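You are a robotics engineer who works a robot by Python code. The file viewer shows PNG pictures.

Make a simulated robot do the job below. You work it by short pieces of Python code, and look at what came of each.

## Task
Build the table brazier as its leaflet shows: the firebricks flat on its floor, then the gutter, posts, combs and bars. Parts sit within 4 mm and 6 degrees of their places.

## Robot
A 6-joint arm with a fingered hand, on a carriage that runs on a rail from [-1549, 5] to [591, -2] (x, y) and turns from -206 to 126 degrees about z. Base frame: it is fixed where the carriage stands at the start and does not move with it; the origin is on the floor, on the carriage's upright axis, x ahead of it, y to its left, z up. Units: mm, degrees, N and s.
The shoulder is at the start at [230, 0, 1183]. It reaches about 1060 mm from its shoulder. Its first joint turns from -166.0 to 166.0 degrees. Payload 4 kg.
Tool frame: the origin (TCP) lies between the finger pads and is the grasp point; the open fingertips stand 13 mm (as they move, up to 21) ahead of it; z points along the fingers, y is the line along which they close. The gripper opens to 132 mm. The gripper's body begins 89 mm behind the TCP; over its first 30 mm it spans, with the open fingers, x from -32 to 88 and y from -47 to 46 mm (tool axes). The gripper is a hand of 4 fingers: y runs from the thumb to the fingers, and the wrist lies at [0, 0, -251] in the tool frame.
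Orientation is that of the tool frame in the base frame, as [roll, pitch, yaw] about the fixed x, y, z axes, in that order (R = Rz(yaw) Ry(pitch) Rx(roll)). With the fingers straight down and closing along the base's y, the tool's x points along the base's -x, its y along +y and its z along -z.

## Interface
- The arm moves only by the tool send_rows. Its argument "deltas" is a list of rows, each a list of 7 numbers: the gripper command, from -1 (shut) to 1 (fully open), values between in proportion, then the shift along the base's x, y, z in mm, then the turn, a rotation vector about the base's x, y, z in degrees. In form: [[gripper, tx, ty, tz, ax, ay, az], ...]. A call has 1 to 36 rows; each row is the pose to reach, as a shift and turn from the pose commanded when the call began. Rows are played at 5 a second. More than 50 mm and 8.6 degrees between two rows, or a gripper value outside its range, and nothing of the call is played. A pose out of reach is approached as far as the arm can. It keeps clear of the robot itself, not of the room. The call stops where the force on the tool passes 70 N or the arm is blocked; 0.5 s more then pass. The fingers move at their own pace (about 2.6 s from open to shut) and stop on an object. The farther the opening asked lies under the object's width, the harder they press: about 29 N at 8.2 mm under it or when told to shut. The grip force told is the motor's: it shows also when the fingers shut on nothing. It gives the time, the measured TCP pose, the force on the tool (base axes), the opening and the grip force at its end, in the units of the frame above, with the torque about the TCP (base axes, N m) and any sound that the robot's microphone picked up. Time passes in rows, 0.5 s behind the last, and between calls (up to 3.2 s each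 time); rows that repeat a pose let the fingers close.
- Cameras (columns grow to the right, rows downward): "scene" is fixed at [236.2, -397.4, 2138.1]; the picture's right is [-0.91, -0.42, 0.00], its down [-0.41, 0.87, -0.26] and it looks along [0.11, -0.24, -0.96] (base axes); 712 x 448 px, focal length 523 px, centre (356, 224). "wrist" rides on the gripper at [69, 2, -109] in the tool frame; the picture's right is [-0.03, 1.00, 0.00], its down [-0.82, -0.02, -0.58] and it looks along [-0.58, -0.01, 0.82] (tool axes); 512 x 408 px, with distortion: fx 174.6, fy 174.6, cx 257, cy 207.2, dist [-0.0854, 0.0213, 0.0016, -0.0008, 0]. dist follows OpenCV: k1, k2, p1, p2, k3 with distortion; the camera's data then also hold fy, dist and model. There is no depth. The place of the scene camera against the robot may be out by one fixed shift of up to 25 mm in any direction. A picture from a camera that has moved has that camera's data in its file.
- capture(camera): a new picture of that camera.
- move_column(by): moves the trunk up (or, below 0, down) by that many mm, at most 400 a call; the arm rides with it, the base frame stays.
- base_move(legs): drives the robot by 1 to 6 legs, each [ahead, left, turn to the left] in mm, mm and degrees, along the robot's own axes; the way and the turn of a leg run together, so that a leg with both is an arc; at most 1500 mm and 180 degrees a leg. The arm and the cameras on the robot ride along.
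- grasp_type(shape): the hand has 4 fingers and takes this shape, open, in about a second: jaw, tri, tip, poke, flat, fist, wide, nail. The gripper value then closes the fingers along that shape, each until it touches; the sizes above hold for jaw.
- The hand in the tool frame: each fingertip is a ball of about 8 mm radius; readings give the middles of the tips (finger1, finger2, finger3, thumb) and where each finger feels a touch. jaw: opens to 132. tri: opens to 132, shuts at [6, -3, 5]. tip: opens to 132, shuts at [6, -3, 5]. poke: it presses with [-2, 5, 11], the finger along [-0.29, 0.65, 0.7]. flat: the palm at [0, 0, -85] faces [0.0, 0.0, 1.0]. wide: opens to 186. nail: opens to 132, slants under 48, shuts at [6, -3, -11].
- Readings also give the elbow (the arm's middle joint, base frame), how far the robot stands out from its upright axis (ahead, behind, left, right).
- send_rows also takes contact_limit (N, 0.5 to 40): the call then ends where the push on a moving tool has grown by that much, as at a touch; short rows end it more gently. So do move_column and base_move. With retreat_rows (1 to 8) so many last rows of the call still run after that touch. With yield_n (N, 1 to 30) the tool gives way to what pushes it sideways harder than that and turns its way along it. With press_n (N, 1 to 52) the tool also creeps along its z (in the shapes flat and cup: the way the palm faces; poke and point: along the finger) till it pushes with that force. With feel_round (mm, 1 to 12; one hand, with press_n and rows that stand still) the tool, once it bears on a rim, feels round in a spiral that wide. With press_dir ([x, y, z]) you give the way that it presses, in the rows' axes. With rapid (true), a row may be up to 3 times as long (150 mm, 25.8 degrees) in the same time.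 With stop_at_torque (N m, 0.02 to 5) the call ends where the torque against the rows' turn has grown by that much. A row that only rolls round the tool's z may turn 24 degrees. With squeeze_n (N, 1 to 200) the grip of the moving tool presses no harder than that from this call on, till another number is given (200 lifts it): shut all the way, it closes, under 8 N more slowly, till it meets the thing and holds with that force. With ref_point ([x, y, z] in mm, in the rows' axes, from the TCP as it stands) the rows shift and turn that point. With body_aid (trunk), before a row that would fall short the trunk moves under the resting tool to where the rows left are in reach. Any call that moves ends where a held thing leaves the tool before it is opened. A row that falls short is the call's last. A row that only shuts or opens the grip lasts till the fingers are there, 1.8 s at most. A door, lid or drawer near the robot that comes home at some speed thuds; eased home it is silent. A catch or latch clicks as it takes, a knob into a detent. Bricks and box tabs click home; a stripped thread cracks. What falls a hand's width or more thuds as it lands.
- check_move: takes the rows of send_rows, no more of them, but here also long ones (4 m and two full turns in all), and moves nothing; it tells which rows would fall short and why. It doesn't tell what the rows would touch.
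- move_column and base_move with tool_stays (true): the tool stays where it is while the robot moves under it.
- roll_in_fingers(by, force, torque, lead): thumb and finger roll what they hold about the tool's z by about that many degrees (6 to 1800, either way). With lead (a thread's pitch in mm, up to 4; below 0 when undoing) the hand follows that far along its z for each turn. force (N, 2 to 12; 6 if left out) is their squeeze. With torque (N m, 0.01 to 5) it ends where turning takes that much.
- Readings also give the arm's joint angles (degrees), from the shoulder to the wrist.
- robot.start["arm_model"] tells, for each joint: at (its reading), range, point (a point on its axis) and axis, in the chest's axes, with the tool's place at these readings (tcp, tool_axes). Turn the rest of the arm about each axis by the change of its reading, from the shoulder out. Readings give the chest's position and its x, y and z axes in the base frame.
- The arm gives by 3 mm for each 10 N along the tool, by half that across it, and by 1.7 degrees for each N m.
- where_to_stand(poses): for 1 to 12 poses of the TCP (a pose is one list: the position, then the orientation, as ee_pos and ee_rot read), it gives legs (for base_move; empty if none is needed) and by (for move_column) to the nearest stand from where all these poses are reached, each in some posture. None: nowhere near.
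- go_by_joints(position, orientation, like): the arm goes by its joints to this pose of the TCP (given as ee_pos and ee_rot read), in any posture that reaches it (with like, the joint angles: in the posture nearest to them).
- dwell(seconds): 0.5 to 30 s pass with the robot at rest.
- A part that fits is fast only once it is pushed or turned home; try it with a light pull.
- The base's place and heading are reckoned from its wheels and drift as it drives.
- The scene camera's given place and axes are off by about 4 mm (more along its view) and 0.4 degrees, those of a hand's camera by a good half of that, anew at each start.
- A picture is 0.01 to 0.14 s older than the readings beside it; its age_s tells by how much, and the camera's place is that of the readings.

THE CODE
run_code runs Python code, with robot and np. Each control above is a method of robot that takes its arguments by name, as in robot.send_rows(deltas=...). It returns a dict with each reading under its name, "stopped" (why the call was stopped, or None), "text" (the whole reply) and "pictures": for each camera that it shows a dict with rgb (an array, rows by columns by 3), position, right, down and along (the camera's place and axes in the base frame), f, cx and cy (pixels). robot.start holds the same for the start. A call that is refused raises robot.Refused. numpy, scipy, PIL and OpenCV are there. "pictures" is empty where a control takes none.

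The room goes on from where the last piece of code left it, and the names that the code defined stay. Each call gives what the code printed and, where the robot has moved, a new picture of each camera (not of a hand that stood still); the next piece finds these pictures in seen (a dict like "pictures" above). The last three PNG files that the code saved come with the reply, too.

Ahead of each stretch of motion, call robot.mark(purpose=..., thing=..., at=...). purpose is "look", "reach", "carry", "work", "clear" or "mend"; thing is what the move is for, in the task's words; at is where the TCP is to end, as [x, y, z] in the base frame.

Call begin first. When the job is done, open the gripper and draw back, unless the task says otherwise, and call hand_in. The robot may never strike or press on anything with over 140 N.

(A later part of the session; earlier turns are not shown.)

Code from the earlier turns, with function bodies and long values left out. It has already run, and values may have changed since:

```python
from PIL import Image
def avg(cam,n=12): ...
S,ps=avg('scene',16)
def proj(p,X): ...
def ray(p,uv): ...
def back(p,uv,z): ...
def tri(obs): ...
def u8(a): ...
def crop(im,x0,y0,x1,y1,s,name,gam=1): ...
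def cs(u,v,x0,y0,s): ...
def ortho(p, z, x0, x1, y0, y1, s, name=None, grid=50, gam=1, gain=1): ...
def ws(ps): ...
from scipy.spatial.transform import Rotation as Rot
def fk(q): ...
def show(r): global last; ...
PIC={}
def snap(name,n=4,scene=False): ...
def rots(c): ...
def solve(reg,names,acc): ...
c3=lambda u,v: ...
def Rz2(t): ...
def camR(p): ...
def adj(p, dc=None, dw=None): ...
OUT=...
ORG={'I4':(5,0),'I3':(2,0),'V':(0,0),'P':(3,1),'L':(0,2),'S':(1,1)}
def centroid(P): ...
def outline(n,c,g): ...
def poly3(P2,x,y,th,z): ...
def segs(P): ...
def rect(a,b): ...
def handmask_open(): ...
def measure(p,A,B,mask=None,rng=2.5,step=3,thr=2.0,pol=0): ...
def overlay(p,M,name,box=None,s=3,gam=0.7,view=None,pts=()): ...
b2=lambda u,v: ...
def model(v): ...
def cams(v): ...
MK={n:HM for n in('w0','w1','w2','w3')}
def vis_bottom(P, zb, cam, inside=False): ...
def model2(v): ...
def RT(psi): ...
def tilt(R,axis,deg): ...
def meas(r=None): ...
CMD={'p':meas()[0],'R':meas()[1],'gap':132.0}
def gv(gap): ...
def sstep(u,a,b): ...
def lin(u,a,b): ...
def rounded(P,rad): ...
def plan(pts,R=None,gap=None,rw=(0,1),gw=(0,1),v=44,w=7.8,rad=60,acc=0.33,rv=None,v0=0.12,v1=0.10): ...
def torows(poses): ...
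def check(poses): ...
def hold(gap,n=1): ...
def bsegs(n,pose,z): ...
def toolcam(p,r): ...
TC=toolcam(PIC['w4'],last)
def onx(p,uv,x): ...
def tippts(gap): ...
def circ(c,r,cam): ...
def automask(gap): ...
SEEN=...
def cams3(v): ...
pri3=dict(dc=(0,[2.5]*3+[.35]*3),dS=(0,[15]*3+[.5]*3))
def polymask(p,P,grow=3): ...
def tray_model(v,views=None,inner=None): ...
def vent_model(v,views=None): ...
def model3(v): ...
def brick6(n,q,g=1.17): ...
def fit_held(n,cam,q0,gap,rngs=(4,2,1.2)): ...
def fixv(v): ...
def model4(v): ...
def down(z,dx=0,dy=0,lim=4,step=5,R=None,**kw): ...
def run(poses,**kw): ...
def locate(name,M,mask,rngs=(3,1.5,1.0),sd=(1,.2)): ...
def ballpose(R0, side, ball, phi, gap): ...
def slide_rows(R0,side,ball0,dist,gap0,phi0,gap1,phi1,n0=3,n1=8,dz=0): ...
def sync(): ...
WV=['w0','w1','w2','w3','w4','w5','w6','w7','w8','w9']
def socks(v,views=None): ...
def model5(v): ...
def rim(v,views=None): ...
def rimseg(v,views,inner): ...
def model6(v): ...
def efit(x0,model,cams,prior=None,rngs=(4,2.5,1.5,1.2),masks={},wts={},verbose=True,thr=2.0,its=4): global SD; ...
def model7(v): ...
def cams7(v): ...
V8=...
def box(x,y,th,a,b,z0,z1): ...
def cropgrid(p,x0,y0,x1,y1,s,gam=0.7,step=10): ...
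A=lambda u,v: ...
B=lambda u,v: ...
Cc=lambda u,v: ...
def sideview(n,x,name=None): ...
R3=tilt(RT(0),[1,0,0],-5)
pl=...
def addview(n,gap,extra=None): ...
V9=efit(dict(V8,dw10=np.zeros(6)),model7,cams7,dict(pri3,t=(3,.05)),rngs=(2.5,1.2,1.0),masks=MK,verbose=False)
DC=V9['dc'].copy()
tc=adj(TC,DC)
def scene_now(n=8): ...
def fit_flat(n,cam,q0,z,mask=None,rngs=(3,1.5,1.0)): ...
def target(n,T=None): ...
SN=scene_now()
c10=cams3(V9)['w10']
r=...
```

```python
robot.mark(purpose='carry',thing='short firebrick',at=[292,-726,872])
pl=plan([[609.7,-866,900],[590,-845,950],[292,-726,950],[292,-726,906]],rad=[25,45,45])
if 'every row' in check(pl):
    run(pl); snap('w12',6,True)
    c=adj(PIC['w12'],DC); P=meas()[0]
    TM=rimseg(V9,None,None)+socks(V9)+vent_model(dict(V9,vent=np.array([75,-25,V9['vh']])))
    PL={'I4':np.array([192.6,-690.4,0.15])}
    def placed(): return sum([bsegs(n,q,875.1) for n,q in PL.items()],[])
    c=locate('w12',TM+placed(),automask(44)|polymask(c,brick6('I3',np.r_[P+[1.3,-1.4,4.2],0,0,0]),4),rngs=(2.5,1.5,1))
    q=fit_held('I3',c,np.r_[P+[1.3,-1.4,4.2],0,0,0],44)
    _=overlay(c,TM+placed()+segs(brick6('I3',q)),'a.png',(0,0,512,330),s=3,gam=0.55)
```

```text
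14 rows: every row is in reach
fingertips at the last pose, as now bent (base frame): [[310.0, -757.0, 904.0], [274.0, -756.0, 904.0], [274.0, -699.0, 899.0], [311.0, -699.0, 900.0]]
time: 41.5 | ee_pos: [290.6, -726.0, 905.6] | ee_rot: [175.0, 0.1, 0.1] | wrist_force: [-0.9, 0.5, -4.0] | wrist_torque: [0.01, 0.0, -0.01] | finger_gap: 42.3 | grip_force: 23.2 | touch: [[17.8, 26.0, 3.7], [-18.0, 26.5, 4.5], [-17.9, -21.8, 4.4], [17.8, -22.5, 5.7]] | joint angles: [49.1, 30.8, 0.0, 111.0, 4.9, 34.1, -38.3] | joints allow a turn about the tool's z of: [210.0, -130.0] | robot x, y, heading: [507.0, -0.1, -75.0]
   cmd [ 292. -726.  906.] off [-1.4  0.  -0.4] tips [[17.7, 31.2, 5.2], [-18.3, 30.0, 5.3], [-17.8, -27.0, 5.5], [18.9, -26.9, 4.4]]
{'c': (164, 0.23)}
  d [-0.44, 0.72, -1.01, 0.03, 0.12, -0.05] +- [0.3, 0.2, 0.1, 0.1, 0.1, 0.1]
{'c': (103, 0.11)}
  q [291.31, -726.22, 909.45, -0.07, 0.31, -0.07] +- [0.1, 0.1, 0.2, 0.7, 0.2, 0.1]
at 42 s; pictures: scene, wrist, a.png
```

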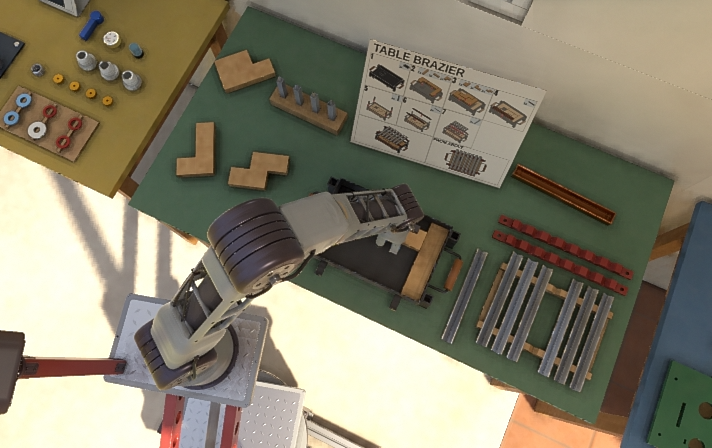

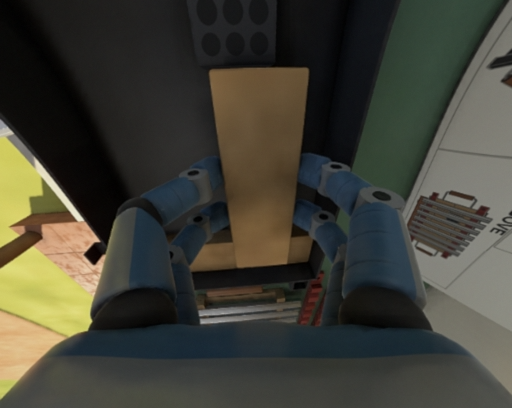

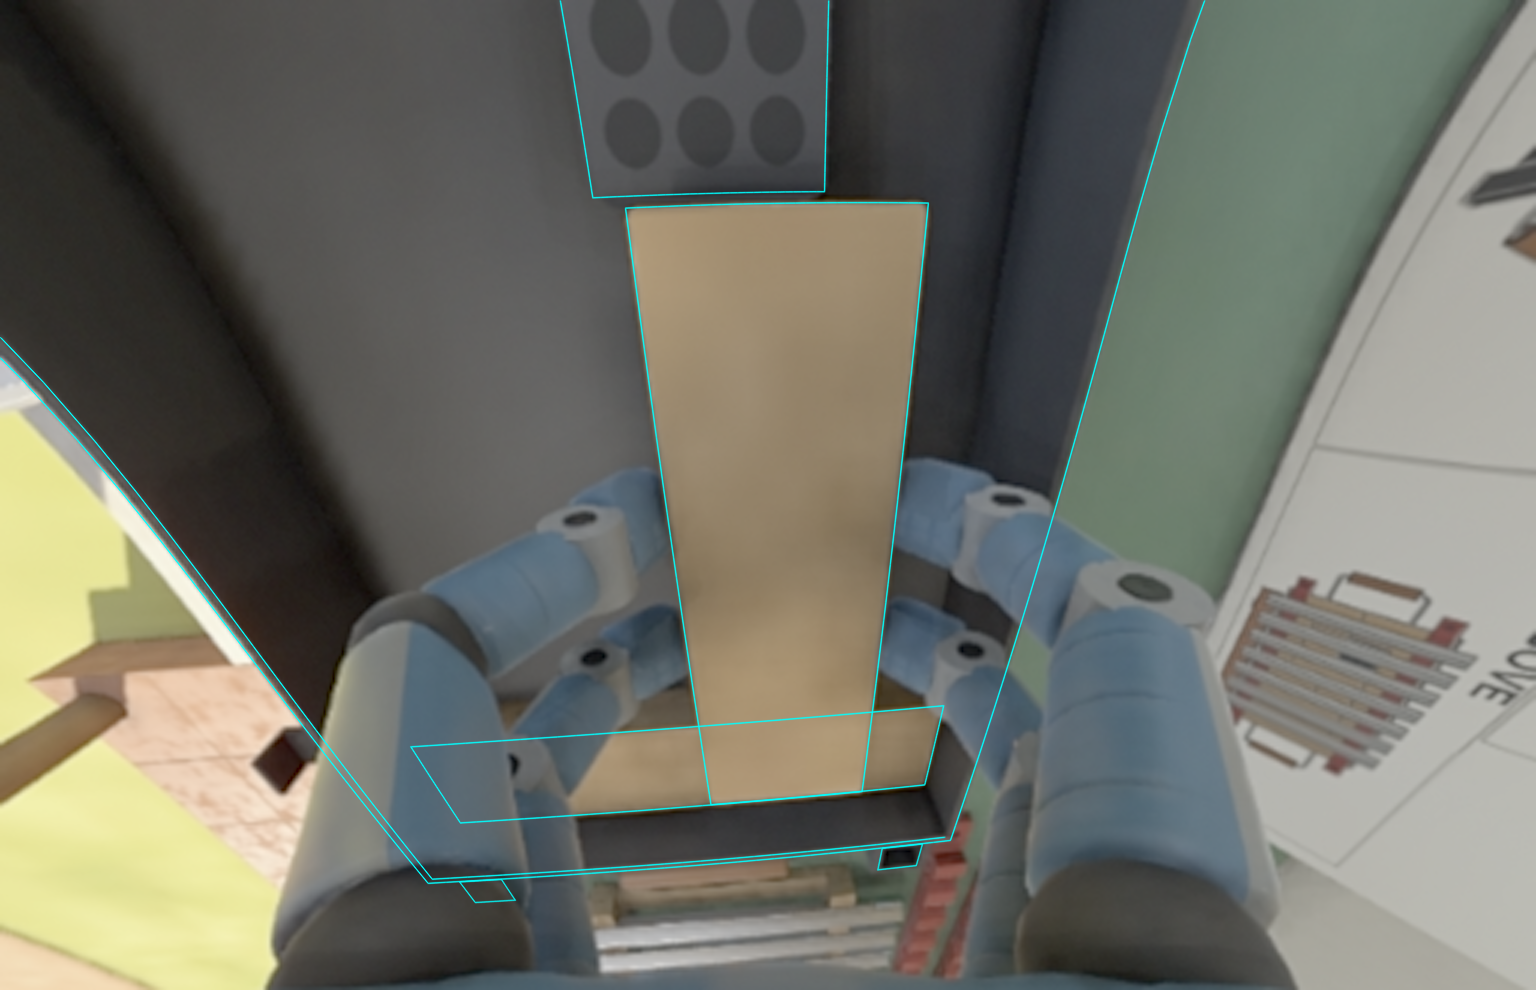

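```python
r=down(870.8,dx=0.9,lim=3.5)
print(r['wrist_force'])
def tip_push(R0,side,b0,dist,gap0,ph0,gap1,ph1,z,n0=5,n1=6,lead=2.0):
    d=-side*R0.apply([0,1,0]); d[2]=0; d/=np.linalg.norm(d); ps=[]
    h0=(gap0+16)*np.sin(np.radians(ph0)); h1=(gap1+16)*np.sin(np.radians(ph1))
    for i in range(1,n0+1):
        f=i/n0; ph=ph0+(ph1-ph0)*f; g=min(gap0,h1/np.sin(np.radians(ph))-16); b=b0+d*lead*f**2; b[2]=b0[2]+(z-b0[2])*min(1,2*f)
        ps.append(ballpose(R0,side,b,ph,g))
    for i in range(1,n1+1):
        f=i/n1; f=0.5*f+0.5*sstep(f,-0.3,1); b=b0+d*(lead+(dist-lead)*f); b[2]=z; ps.append(ballpose(R0,side,b,ph1,gap1))
    return ps
b0=CMD['p']+CMD['R'].apply([0,-35,5]); print(b0)
ps=hold(54,1)+tip_push(RT(0),-1,b0,b0[1]+736.2,54,5,26,27,866.3)
for p,R,g in ps: print(p,R.as_euler('xyz',degrees=True),round(g),p+R.apply([0,g/2+8,5]),p+R.apply([0,-g/2-8,5]))
t=check(ps)
```

```text
time: 43.5 | ee_pos: [291.9, -726.6, 871.2] | ee_rot: [175.0, 0.1, 0.1] | wrist_force: [0.6, 0.6, -2.1] | wrist_torque: [0.01, -0.03, 0.02] | finger_gap: 42.3 | grip_force: 22.3 | touch: [[17.9, 25.7, 4.3], [-17.6, 26.2, 4.6], [-18.0, -22.5, 4.6], [18.8, -22.5, 5.0]] | joint angles: [48.8, 34.3, 0.0, 111.6, 5.4, 30.0, -38.5] | joints allow a turn about the tool's z of: [210.0, -130.0] | robot x, y, heading: [507.0, -0.1, -75.0]
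   cmd [ 292.9 -726.   870.8] off [-1.  -0.6  0.4] tips [[17.7, 31.2, 5.2], [-18.3, 30.0, 5.3], [-17.8, -27.0, 5.5], [18.9, -26.9, 4.4]]
[0.6, 0.6, -2.1]
[ 292.9  -691.57  862.77]
[ 292.9 -726.   870.8] [175.   0.   0.] 54 [ 292.9  -761.3   868.87] [ 292.9  -691.57  862.77]
[ 292.9  -725.36  874.83] [170.6   0.    0. ] 54 [ 292.9  -760.71  875.61] [ 292.9  -691.65  864.18]
[ 292.9  -724.69  878.8 ] [166.2   0.    0. ] 54 [ 292.9  -759.87  882.29] [ 292.9  -691.89  865.59]
[ 292.9  -719.72  880.58] [161.8   0.    0. ] 45 [ 292.9  -750.28  885.37] [ 292.9  -692.29  866.3 ]
[ 292.9  -713.83  880.45] [157.4   0.    0. ] 34 [ 292.9  -738.66  885.37] [ 292.9  -692.85  866.3 ]
[ 292.9  -710.01  880.29] [153.   0.   0.] 26 [ 292.9  -730.99  885.37] [ 292.9  -693.57  866.3 ]
[ 292.9  -719.83  880.29] [153.   0.   0.] 26 [ 292.9  -740.81  885.37] [ 292.9  -703.39  866.3 ]
[ 292.9  -727.36  880.29] [153.   0.   0.] 26 [ 292.9  -748.34  885.37] [ 292.9  -710.92  866.3 ]
[ 292.9  -734.95  880.29] [153.   0.   0.] 26 [ 292.9  -755.93  885.37] [ 292.9  -718.51  866.3 ]
[ 292.9  -742.05  880.29] [153.   0.   0.] 26 [ 292.9  -763.03  885.37] [ 292.9  -725.61  866.3 ]
[ 292.9  -748.13  880.29] [153.   0.   0.] 26 [ 292.9  -769.11  885.37] [ 292.9  -731.69  866.3 ]
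[ 292.9  -752.64  880.29] [153.   0.   0.] 26 [ 292.9  -773.62  885.37] [ 292.9 -736.2  866.3]
12 rows: every row is in reach
fingertips at the last pose, as now bent (base frame): [[311.0, -782.0, 890.0], [275.0, -781.0, 890.0], [275.0, -731.0, 864.0], [312.0, -730.0, 864.0]]
at 43 s; pictures: scene, wrist
```

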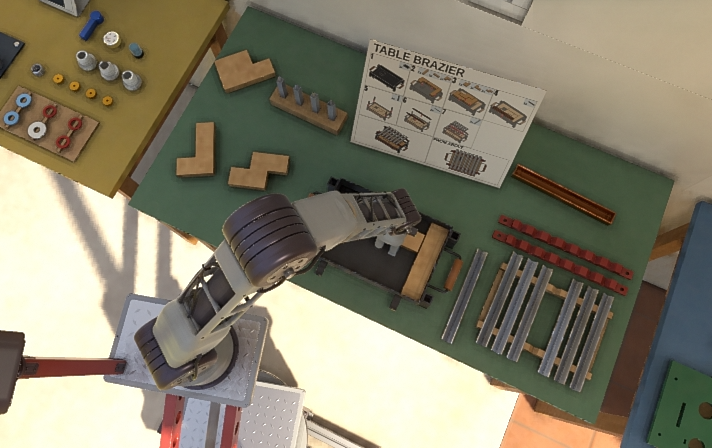

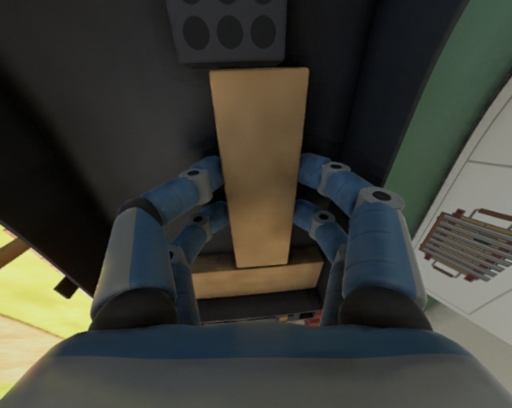

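```python
robot.mark(purpose='work',thing='short firebrick',at=[293,-753,880])
R0=RT(0)
ps=hold(54,1)+[ballpose(R0,-1,[292.9,y,z],ph,g) for y,z,ph,g in((-691.3,865,9.5,54),(-691.3,866.3,14.5,54),(-691.5,866.3,19,53),(-692,866.3,23,42),(-694,866.3,26,31),(-699,866.3,27,26),(-707,866.3,27,26),(-715,866.3,27,26),(-723,866.3,27,26),(-729,866.3,27,26),(-733.5,866.3,27,26),(-736.2,866.3,27,26))]
r=run(ps,contact_limit=10)
P,R=meas(); print([P+R.apply(t) for t in last['fingertips']])
snap('w13',4); c=adj(PIC['w13'],DC)
c=locate('w13',TM+placed(),automask(26)|polymask(c,brick6('I3',[293,-765,875,0,0,0]),4),rngs=(2.5,1.5,1))
q=fit_flat('I3',c,[293,-765,0],875.1,automask(26),rngs=(5,2,1))
_=overlay(c,TM+placed()+bsegs('I3',q,875.1),'a.png',(0,0,512,330),s=3,gam=0.55)
```

```text
time: 47.8 | ee_pos: [293.2, -751.7, 881.4] | ee_rot: [153.1, 0.0, -0.1] | wrist_force: [0.1, 5.0, 4.6] | wrist_torque: [0.07, -0.06, 0.0] | finger_gap: 19.5 | grip_force: 1.0 | touch: [[18.1, 16.4, 14.5], [-14.2, 15.7, 14.1], [-17.7, -12.2, 8.0], [19.4, -12.0, 8.0]] | joint angles: [53.5, 31.7, 0.0, 121.5, 73.2, 17.1, -107.8] | joints allow a turn about the tool's z of: [280.0, -60.0] | robot x, y, heading: [507.0, -0.1, -75.0]
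   cmd [ 292.9  -752.64  880.29] off [0.3  0.94 1.11] tips [[18.4, 17.1, 5.3], [-18.0, 18.1, 3.9], [-18.3, -17.8, 4.8], [18.6, -17.1, 5.2]]
[array([ 311.57, -769.38,  884.41]), array([ 275.17, -769.57,  886.11]), array([ 274.92, -737.97,  869.07]), array([ 311.82, -738.84,  869.03])]
{'c': (124, 0.18)}
  d [0.05, -0.7, -0.26, 0.02, 0.06, -0.01] +- [0.1, 0.3, 0.2, 0.1, 0.1, 0.1]
{'c': (78, 0.13)}
  q [293.92, -762.78, -0.2] +- [0.1, 0.1, 0.1]
at 48 s; pictures: scene, wrist, a.png
```

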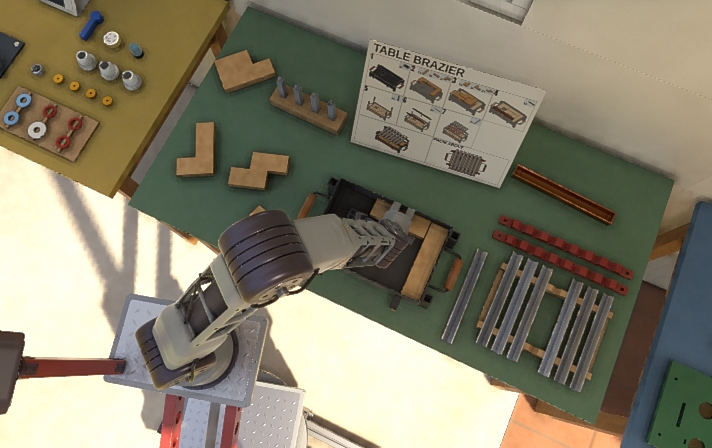

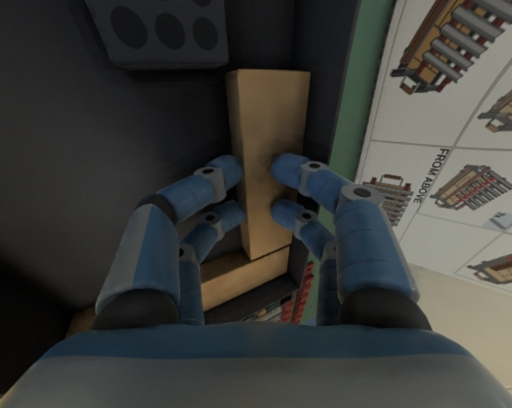

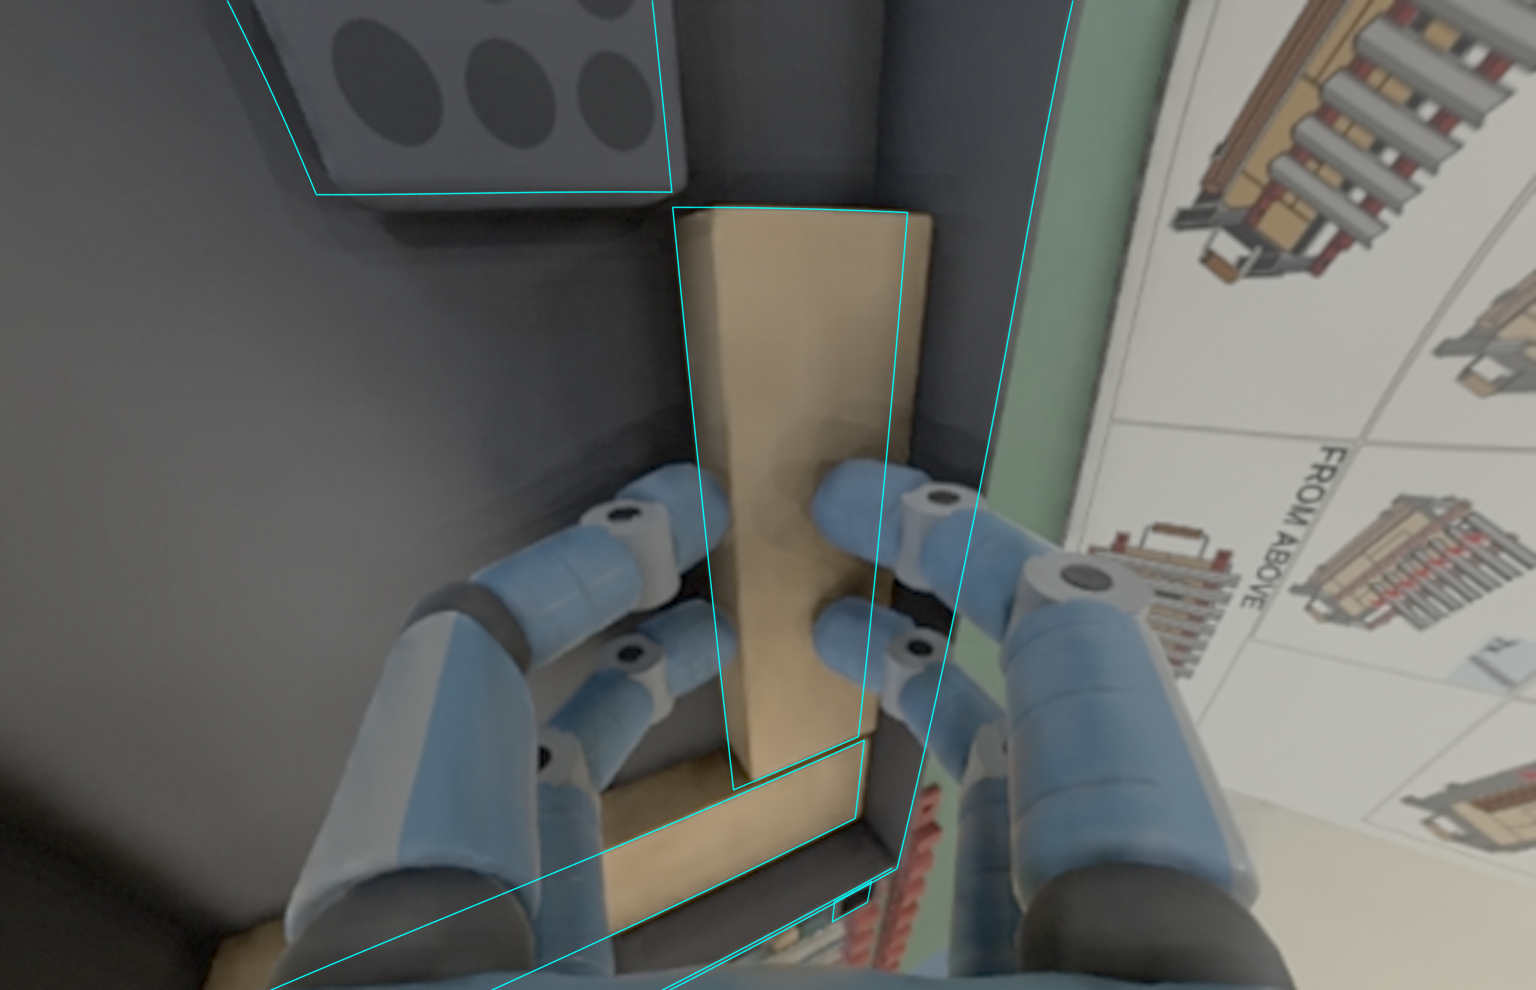

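```python
SN=scene_now()
d=np.abs(SN['rgb']-S['rgb']).max(-1)
a=np.concatenate([S['rgb'][165:320,290:470],SN['rgb'][165:320,290:470]],1)
b=np.concatenate([np.repeat(d[165:320,290:470,None]*4,3,-1),np.repeat(np.abs(PIC['w10_s']['rgb']-S['rgb']).max(-1)[165:320,290:470,None]*4,3,-1)],1)
crop(np.concatenate([a,b],0),0,0,360,310,4,'b.png',0.7)
for k in ('w12','w13'): print(PIC[k]['position'],PIC[k]['age_s'])
```

```text
[ 360.3 -716.6 1015.1] 0.018
[ 362.1 -703.7  979.2] 0.049
at 48 s; pictures: b.png
```

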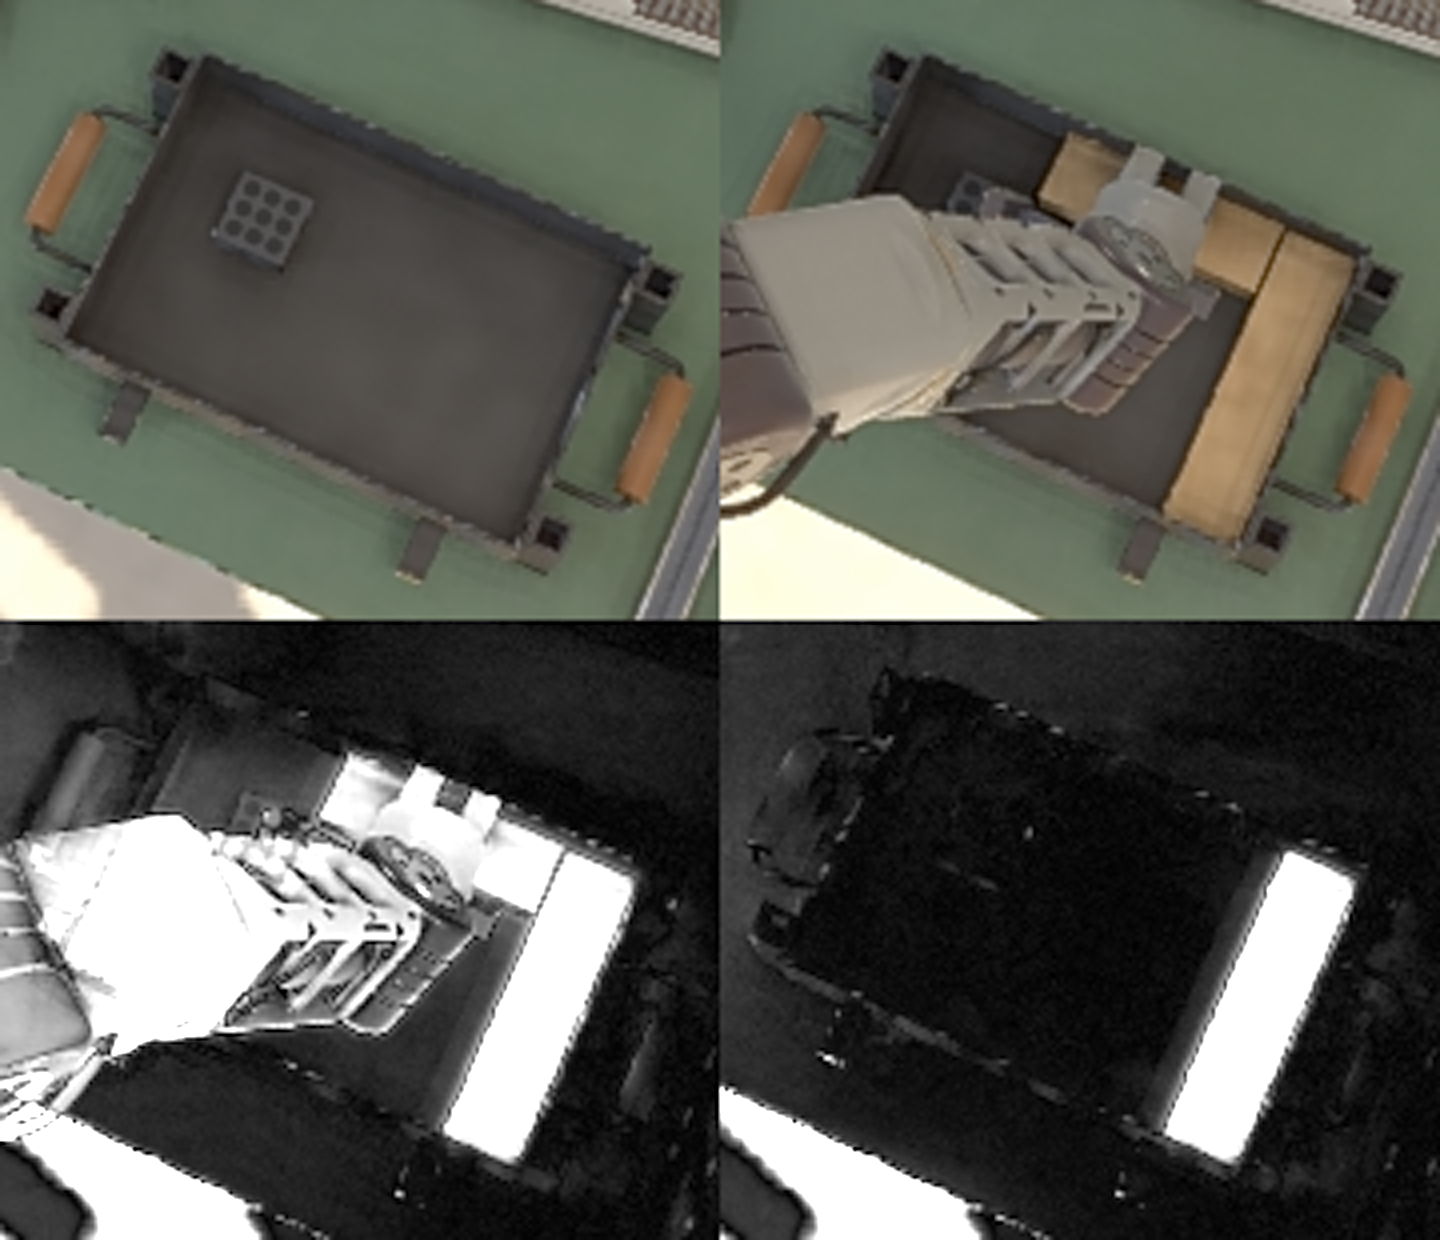

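```python
c=adj(PIC['w13'],DC); mk=automask(20)|polymask(c,brick6('I3',[293,-766,875,0,0,0]),4)
VM=vent_model(dict(V9,vent=np.array([75,-25,V9['vh']])))
c=locate('w13',VM+placed()+socks(V9),mk,rngs=(10,6,3,1.5,1),sd=(3,.3))
for uv in[(714,207),(932,215),(876,728),(752,779)]: print(back(c,c3(*uv),875.1))
q=fit_flat('I3',c,[293.9,-767,0],875.1,automask(20),rngs=(3,2,1))
_=overlay(c,TM+placed()+bsegs('I3',q,875.1),'a.png',(60,0,400,330),s=4,gam=0.55)
qs=fit_flat('I3',SN,[293.5,-766,0],875.1)
```

```text
{'c': (112, 0.1)}
  d [2.64, 1.52, -0.9, 0.11, 0.52, -0.07] +- [0.1, 0.3, 0.2, 0.2, 0.1, 0.1]
[ 369.47 -743.78  875.1 ]
[ 368.95 -790.14  875.1 ]
[ 221.42 -791.8   875.1 ]
[ 222.59 -743.06  875.1 ]
{'c': (91, 0.2)}
  q [295.54, -766.85, -0.0] +- [0.1, 0.1, 0.1]
{'c': (45, 0.13)}
  q [293.51, -767.01, -0.07] +- [0.5, 0.4, 0.4]
at 48 s; pictures: a.png
```

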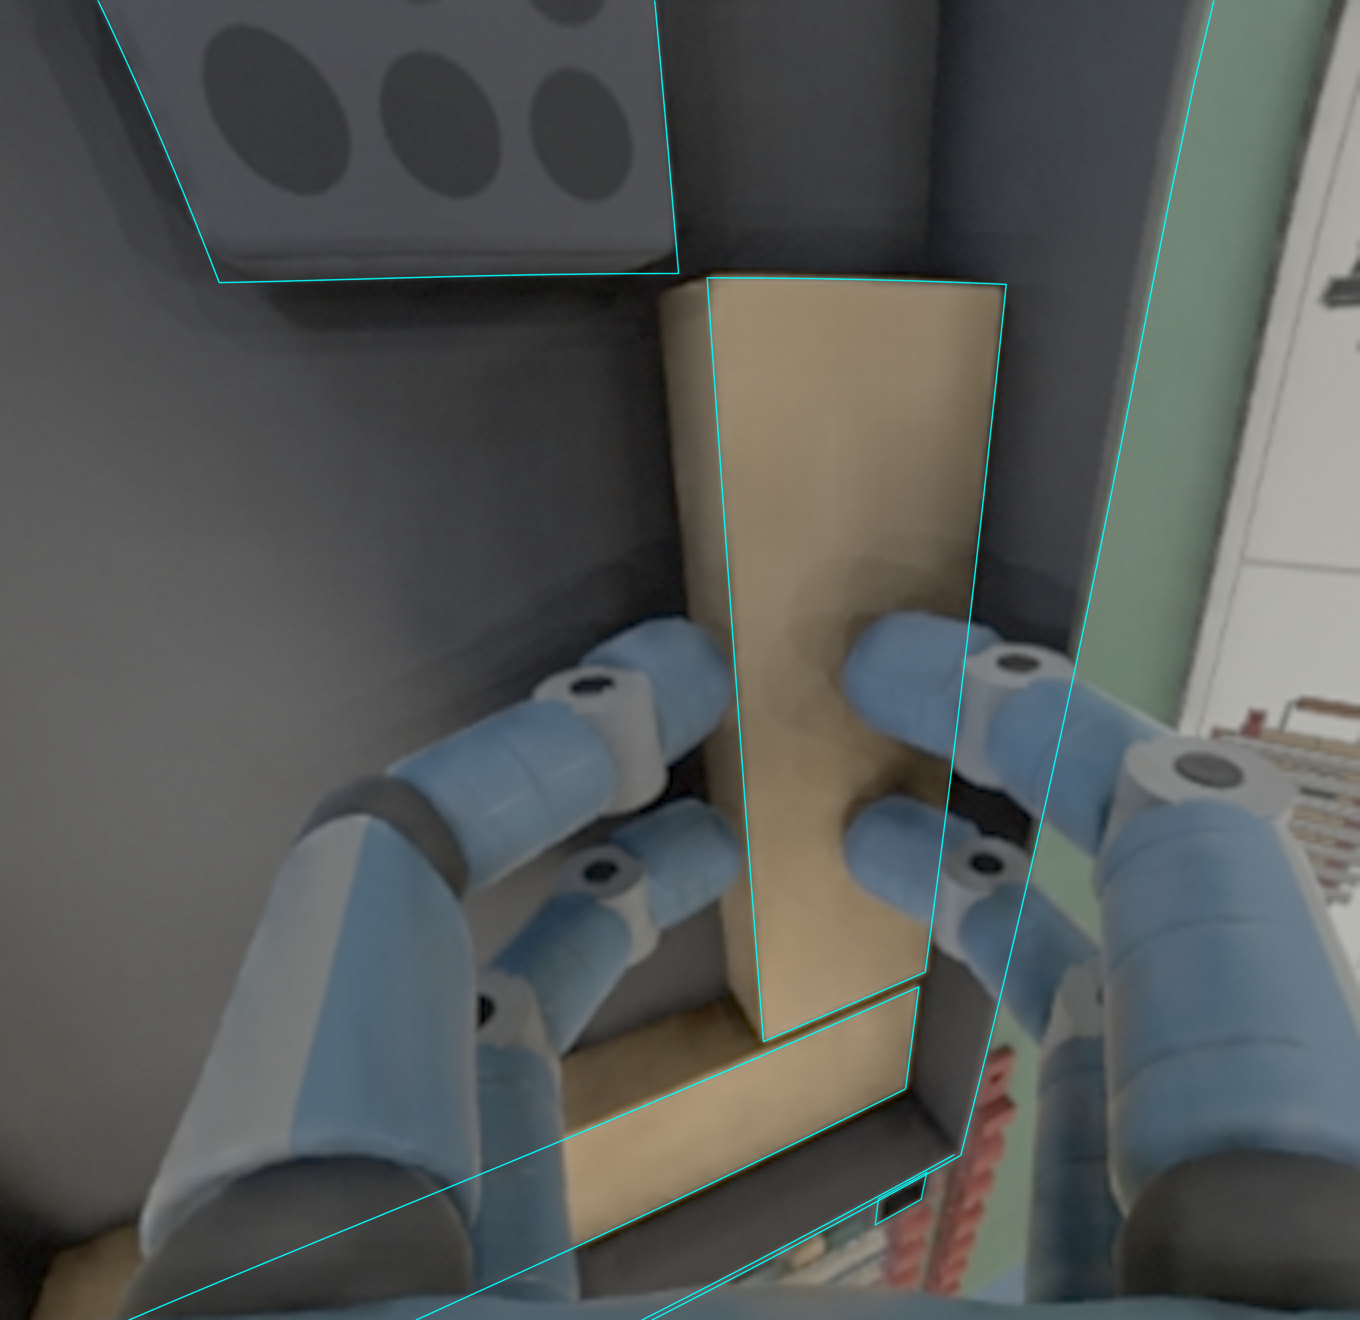

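```python
PL['I3']=np.array([293.4,-766.9,-0.1])
def gpt(pose,off): return np.array(pose[:2])+Rz2(pose[2])@np.array(off)
offV=[-8.33,-14.2]; gV=gpt(V9['V'],offV); print(gV)
robot.mark(purpose='reach',thing='corner firebrick',at=[*gV,841.5])
RV=RT(-90+V9['V'][2])
pl=plan([CMD['p']+[0,22,50],[380,-690,965],[gV[0]-5,gV[1]-3,955],[gV[0],gV[1],885]],RV,112,rw=(0.03,0.8),gw=(0.12,0.85),rad=[30,70,55])
t=check(pl+[(np.r_[gV,841.5],RV,112)])
if 'every row' in t:
    run(pl); snap('w14',6,True)
    c=adj(PIC['w14'],DC); qV=fit_flat('V',c,V9['V'],V9['zb'],automask(112))
    _=overlay(c,bsegs('V',qV,V9['zb']),'a.png',s=2.5); print(gpt(qV,offV))
```

```text
[ 632.06 -599.7 ]
15 rows: every row is in reach
fingertips at the last pose, as now bent (base frame): [[644.0, -621.0, 837.0], [609.0, -611.0, 837.0], [621.0, -577.0, 837.0], [655.0, -589.0, 836.0]]
time: 51.1 | ee_pos: [633.1, -599.6, 885.3] | ee_rot: [179.9, 0.4, -18.1] | wrist_force: [-0.2, 0.5, -0.7] | wrist_torque: [0.04, -0.02, 0.02] | finger_gap: 101.5 | grip_force: 0.1 | joint angles: [5.7, 17.2, 0.0, 143.1, -1.3, 19.8, 28.6] | joints allow a turn about the tool's z of: [140.0, -200.0] | robot x, y, heading: [507.0, -0.1, -75.0]
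   cmd [ 632.06 -599.7   885.  ] off [1.04 0.1  0.3 ] tips [[17.5, 60.6, 5.5], [-18.2, 61.5, 5.9], [-17.8, -60.8, 6.1], [19.4, -61.6, 4.5]]
{'c': (124, 0.2)}
  q [622.25, -588.16, 71.99] +- [0.1, 0.1, 0.1]
[ 633.18 -600.47]
at 51 s; pictures: scene, wrist, a.png
```

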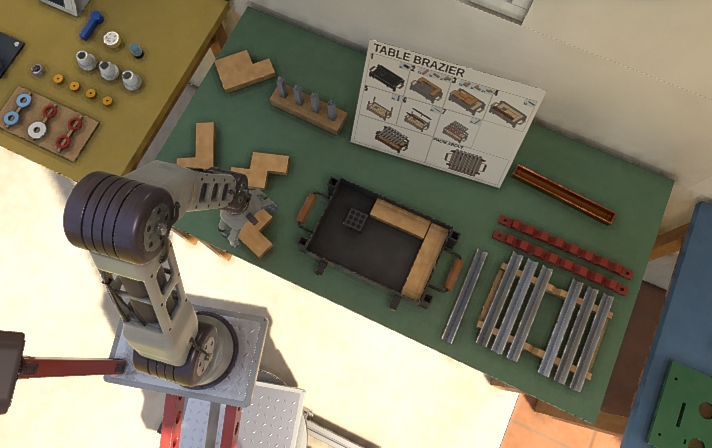

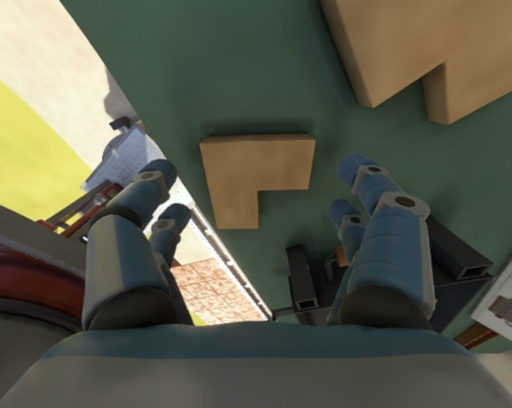

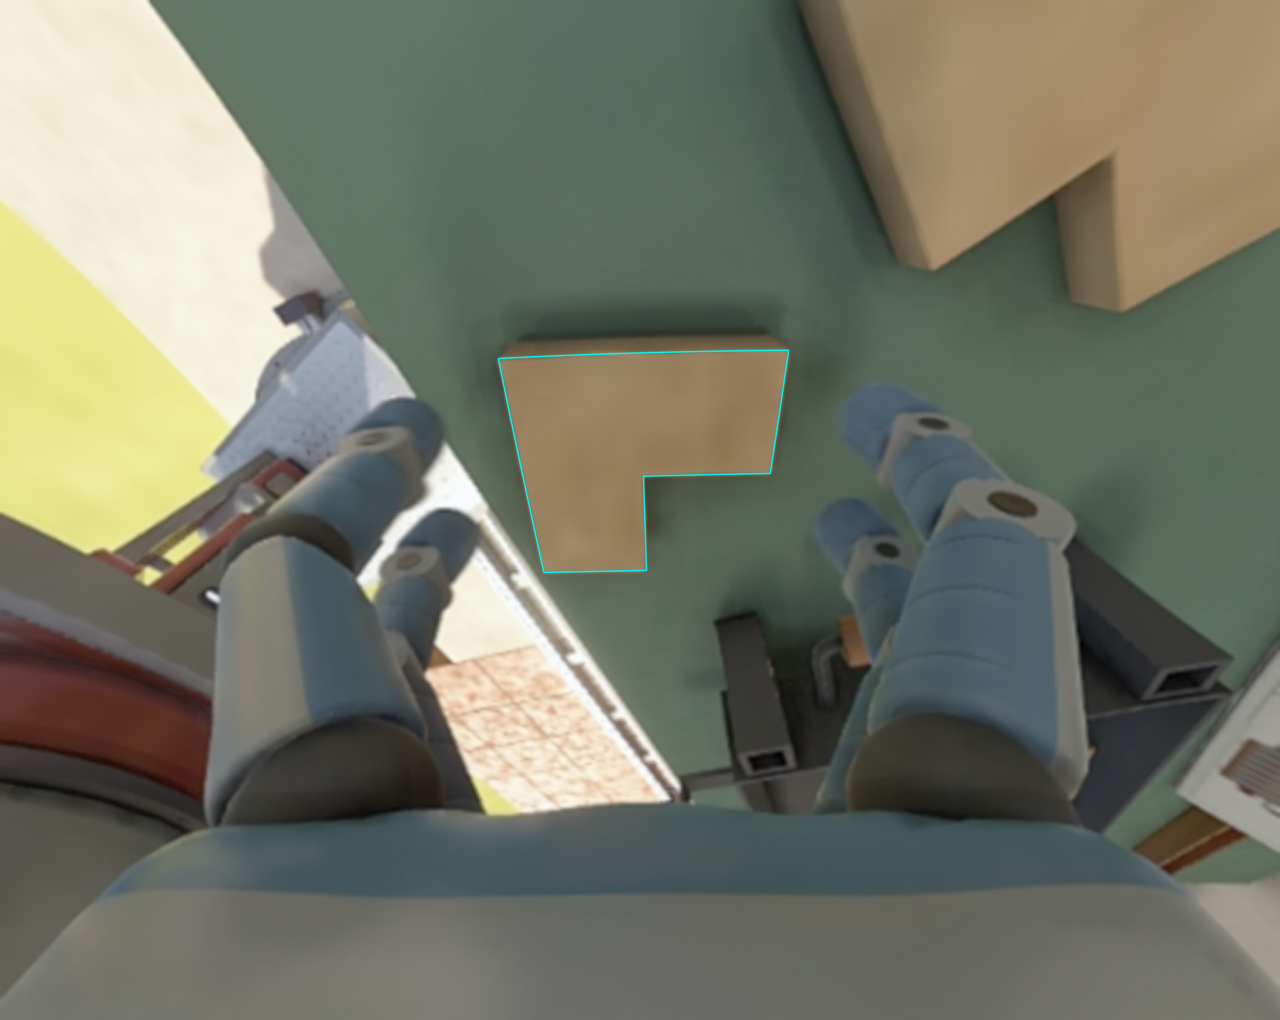

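```python
p=np.array([632.3,-600.3,841.5])
run(plan([p],RV,110,v=22)+[(p,RV,86)]*2)
snap('w15',4); c=adj(PIC['w15'],DC); q=fit_held('V',c,[*qV[:2],840.8,0,0,qV[2]],94)
def inhand(q,r=None):
    P,R=meas(r); return R.inv().apply(q[:3]-P), R.inv()*Rot.from_euler('xyz',q[3:6],degrees=True)
HV=inhand(q); print(HV[0],HV[1].as_euler('xyz',degrees=True))
_=overlay(c,segs(brick6('V',q)),'a.png',s=2)
```

```text
time: 54.3 | ee_pos: [631.1, -600.4, 840.6] | ee_rot: [179.9, 0.4, -18.1] | wrist_force: [-0.4, -0.8, 0.3] | mean force: [0.05, -0.92, 0.17] | wrist_torque: [-0.01, -0.01, -0.02] | finger_gap: 90.1 | grip_force: 16.6 | touch: [[17.4, 47.9, 5.4], [-17.8, 48.6, 5.0], [-18.8, -50.1, 5.5], [19.6, -49.4, 4.2]] | joint angles: [5.8, 24.5, 0.0, 143.7, -1.9, 12.0, 29.2] | joints allow a turn about the tool's z of: [140.0, -200.0] | robot x, y, heading: [507.0, -0.1, -75.0]
   cmd [ 632.3 -600.3  841.5] off [-1.2 -0.1 -0.9] tips [[18.0, 51.9, 5.2], [-18.1, 53.1, 5.1], [-17.7, -54.9, 5.3], [18.1, -54.4, 6.8]]
{'c': (107, 0.15)}
  q [622.27, -586.04, 839.67, 0.44, 0.62, 72.36] +- [0.2, 0.2, 0.3, 0.3, 0.4, 0.2]
[-12.85 -10.91   1.01] [-179.96   -0.53  -90.46]
at 54 s; pictures: scene, wrist, a.png
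```

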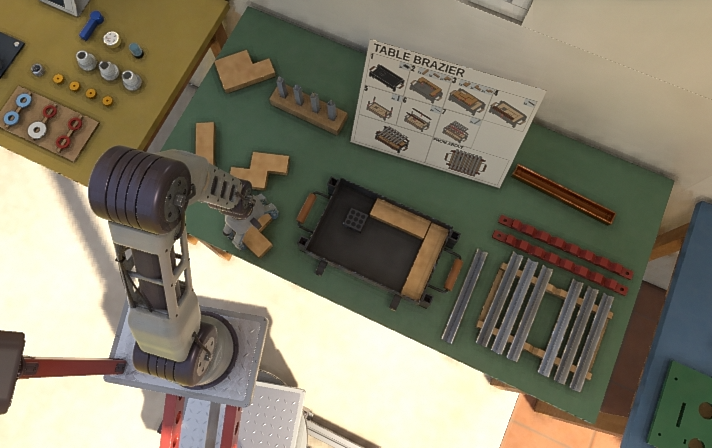

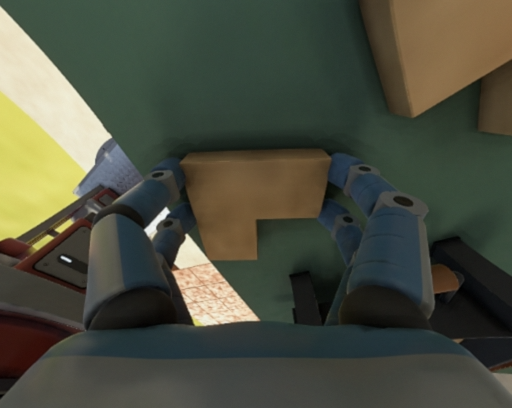

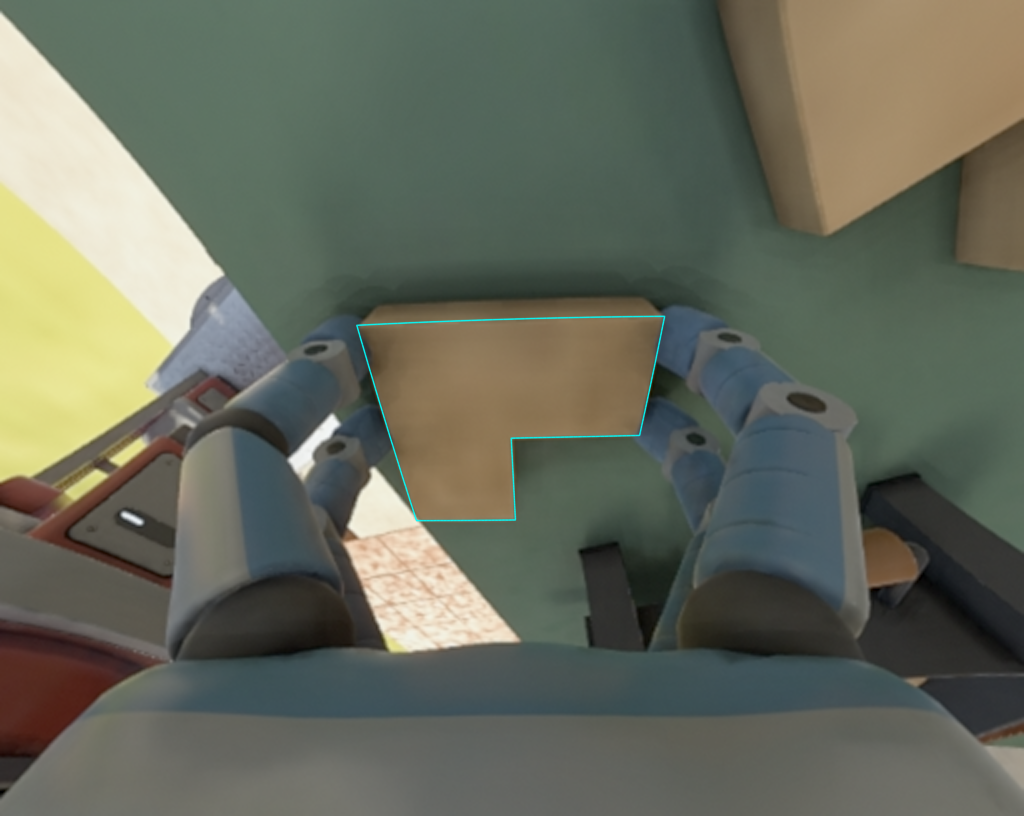

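```python
def place_pose(H,tg,ztop):
    yaw=(Rot.from_euler('z',tg[2],degrees=True)*H[1].inv()).as_euler('xyz',degrees=True)[2]; R=RT(yaw)
    return np.r_[tg[:2],ztop]-R.apply(H[0]),R
tV=target('V')+[0,0.5,0]
pV,RVp=place_pose(HV,tV,925); print(pV,RVp.as_euler('xyz',degrees=True))
robot.mark(purpose='carry',thing='corner firebrick',at=[pV[0],pV[1],914])
pl=plan([[628,-606,955],[pV[0]+3,pV[1]+3,958],pV],RVp,rw=(0.15,0.88),rad=[45,28])
if 'every row' in check(pl):
    run(pl); snap('w16',6,True)
    def held_now(H):
        P,R=meas(); return np.r_[P+R.apply(H[0]),(R*H[1]).as_euler('xyz',degrees=True)]
    q0=held_now(HV); c=adj(PIC['w16'],DC)
    c=locate('w16',TM+placed(),automask(92)|polymask(c,brick6('V',q0),4)|polymask(c,brick6('V',q0-[0,0,20,0,0,0]),3),rngs=(2.5,1.5,1))
    q=fit_held('V',c,q0,92); print('predicted',q0,'target',tV)
    _=overlay(c,TM+placed()+segs(brick6('V',q)),'a.png',(0,0,512,330),s=3,gam=0.55)
```

```text
[ 415.41 -761.03  926.01] [180.     0.   -90.62]
15 rows: every row is in reach
fingertips at the last pose, as now bent (base frame): [[363.0, -778.0, 921.0], [363.0, -742.0, 921.0], [471.0, -743.0, 921.0], [470.0, -780.0, 920.0]]
time: 57.7 | ee_pos: [415.3, -760.1, 924.4] | ee_rot: [179.8, 0.2, -90.7] | wrist_force: [0.1, 0.1, -2.6] | wrist_torque: [-0.02, 0.02, 0.01] | finger_gap: 91.2 | grip_force: 18.0 | touch: [[18.7, 46.4, 5.9], [-18.3, 47.7, 4.3], [-18.2, -51.6, 4.3], [18.9, -50.7, 5.6]] | joint angles: [33.8, 28.6, 0.0, 110.8, -0.4, 40.7, 72.1] | joints allow a turn about the tool's z of: [100.0, -240.0] | robot x, y, heading: [507.0, -0.1, -75.0]
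   cmd [ 415.41 -761.03  926.01] off [-0.11  0.93 -1.61] tips [[18.0, 51.9, 5.2], [-18.0, 51.9, 4.6], [-17.7, -54.9, 5.3], [18.1, -54.4, 6.8]]
{'c': (229, 0.25)}
  d [0.57, -0.25, 0.52, 0.01, -0.2, 0.12] +- [0.4, 0.2, 0.3, 0.1, 0.1, 0.1]
{'c': (105, 0.19)}
  q [424.14, -748.72, 924.31, -0.3, -0.2, 0.14] +- [0.2, 0.2, 0.3, 0.3, 0.4, 0.2]
predicted [ 426.36 -747.38  923.4     0.24    0.72   -0.24] target [ 426.45 -748.3    -0.16]
at 58 s; pictures: scene, wrist, a.png
```

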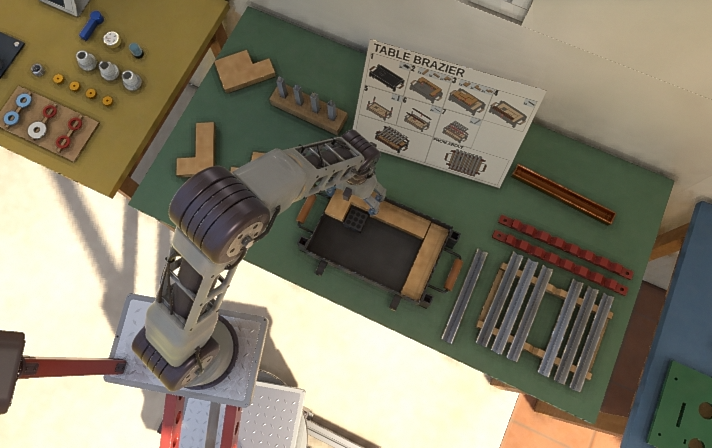

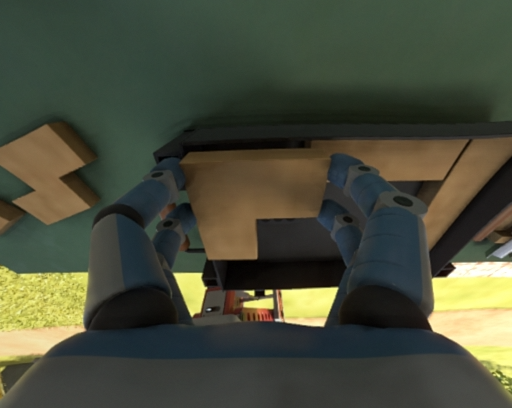

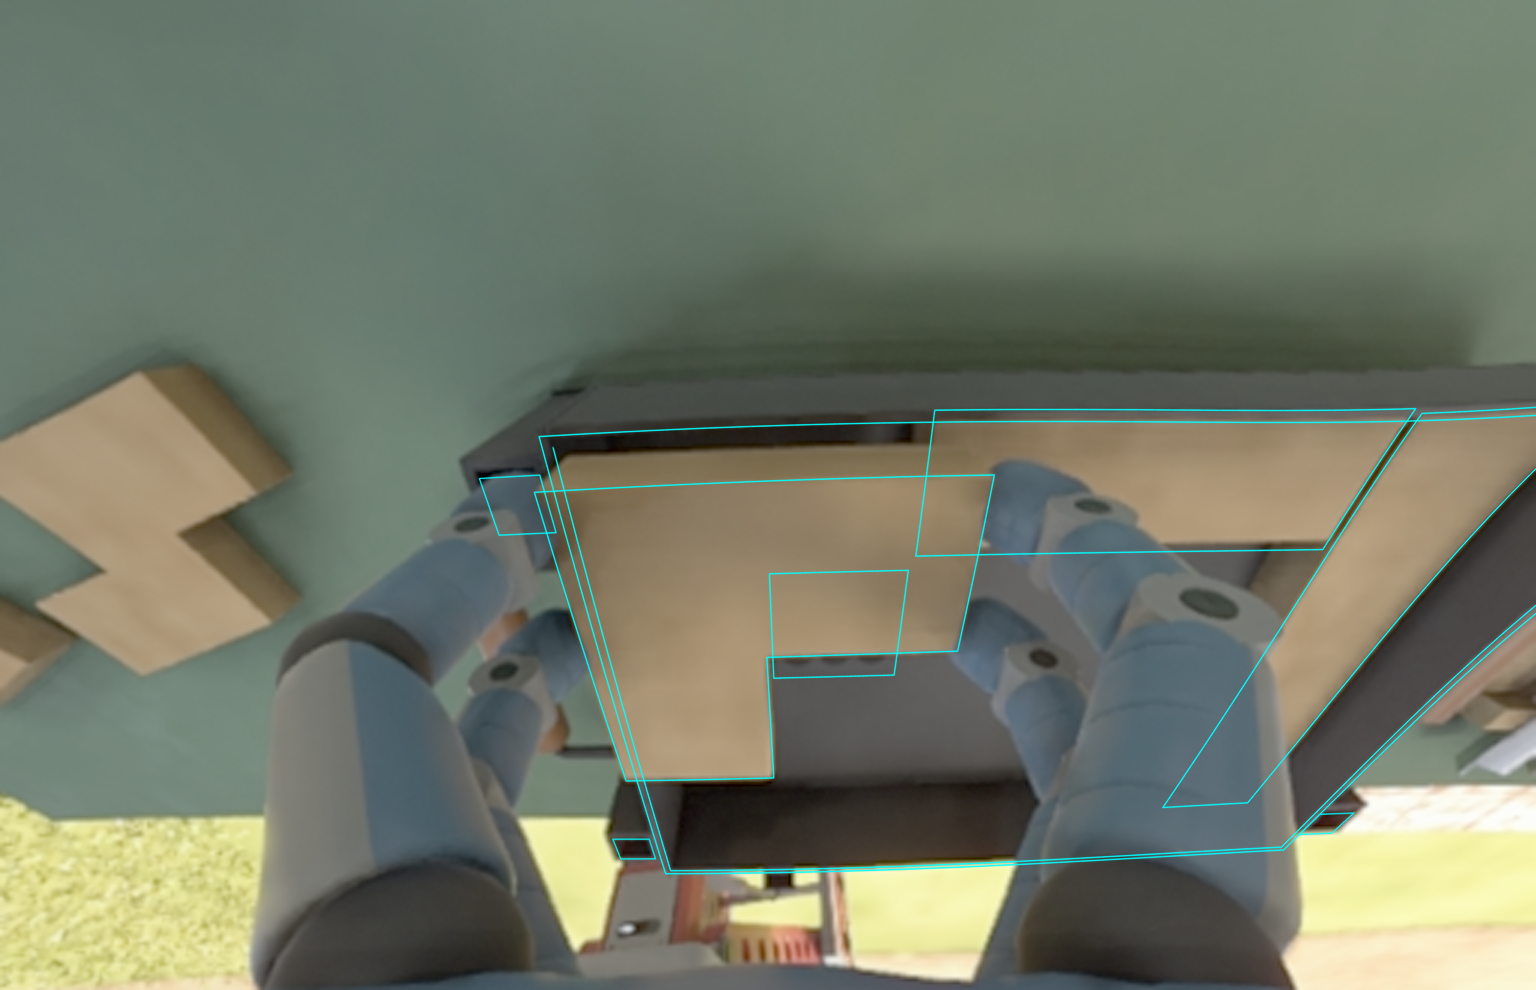

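```python
print(inhand(fit_held('V',adj(PIC['w16'],DC),q0,92))[0])
a=overlay(dict(adj(PIC['w15'],DC)),[],None,(150,130,370,280),4); b=overlay(c,segs(brick6('V',q)),None,(150,130,370,280),4)
d=overlay(c,[],None,(150,130,370,280),4)
SN=scene_now(); e=overlay(SN,segs(brick6('V',q))+TM,None,(305,165,415,240),8)
Image.fromarray(np.concatenate([np.concatenate([a,d],1),np.concatenate([b,e],1)],0)).save('a.png')
qs=efit(dict(q=q[[0,1,5]]),lambda v:bsegs('V',v['q'],924),lambda v:{'c':SN},dict(q=(q[[0,1,5]],[5,5,2])),rngs=(2,1))
```

```text
{'c': (105, 0.19)}
  q [423.37, -748.51, 923.75, -0.33, -0.01, 0.02] +- [0.2, 0.2, 0.3, 0.3, 0.4, 0.2]
[-11.68  -7.93   0.66]
{'c': (38, 0.23)}
  q [423.83, -746.34, 0.19] +- [0.4, 0.5, 0.6]
at 58 s; pictures: a.png
```

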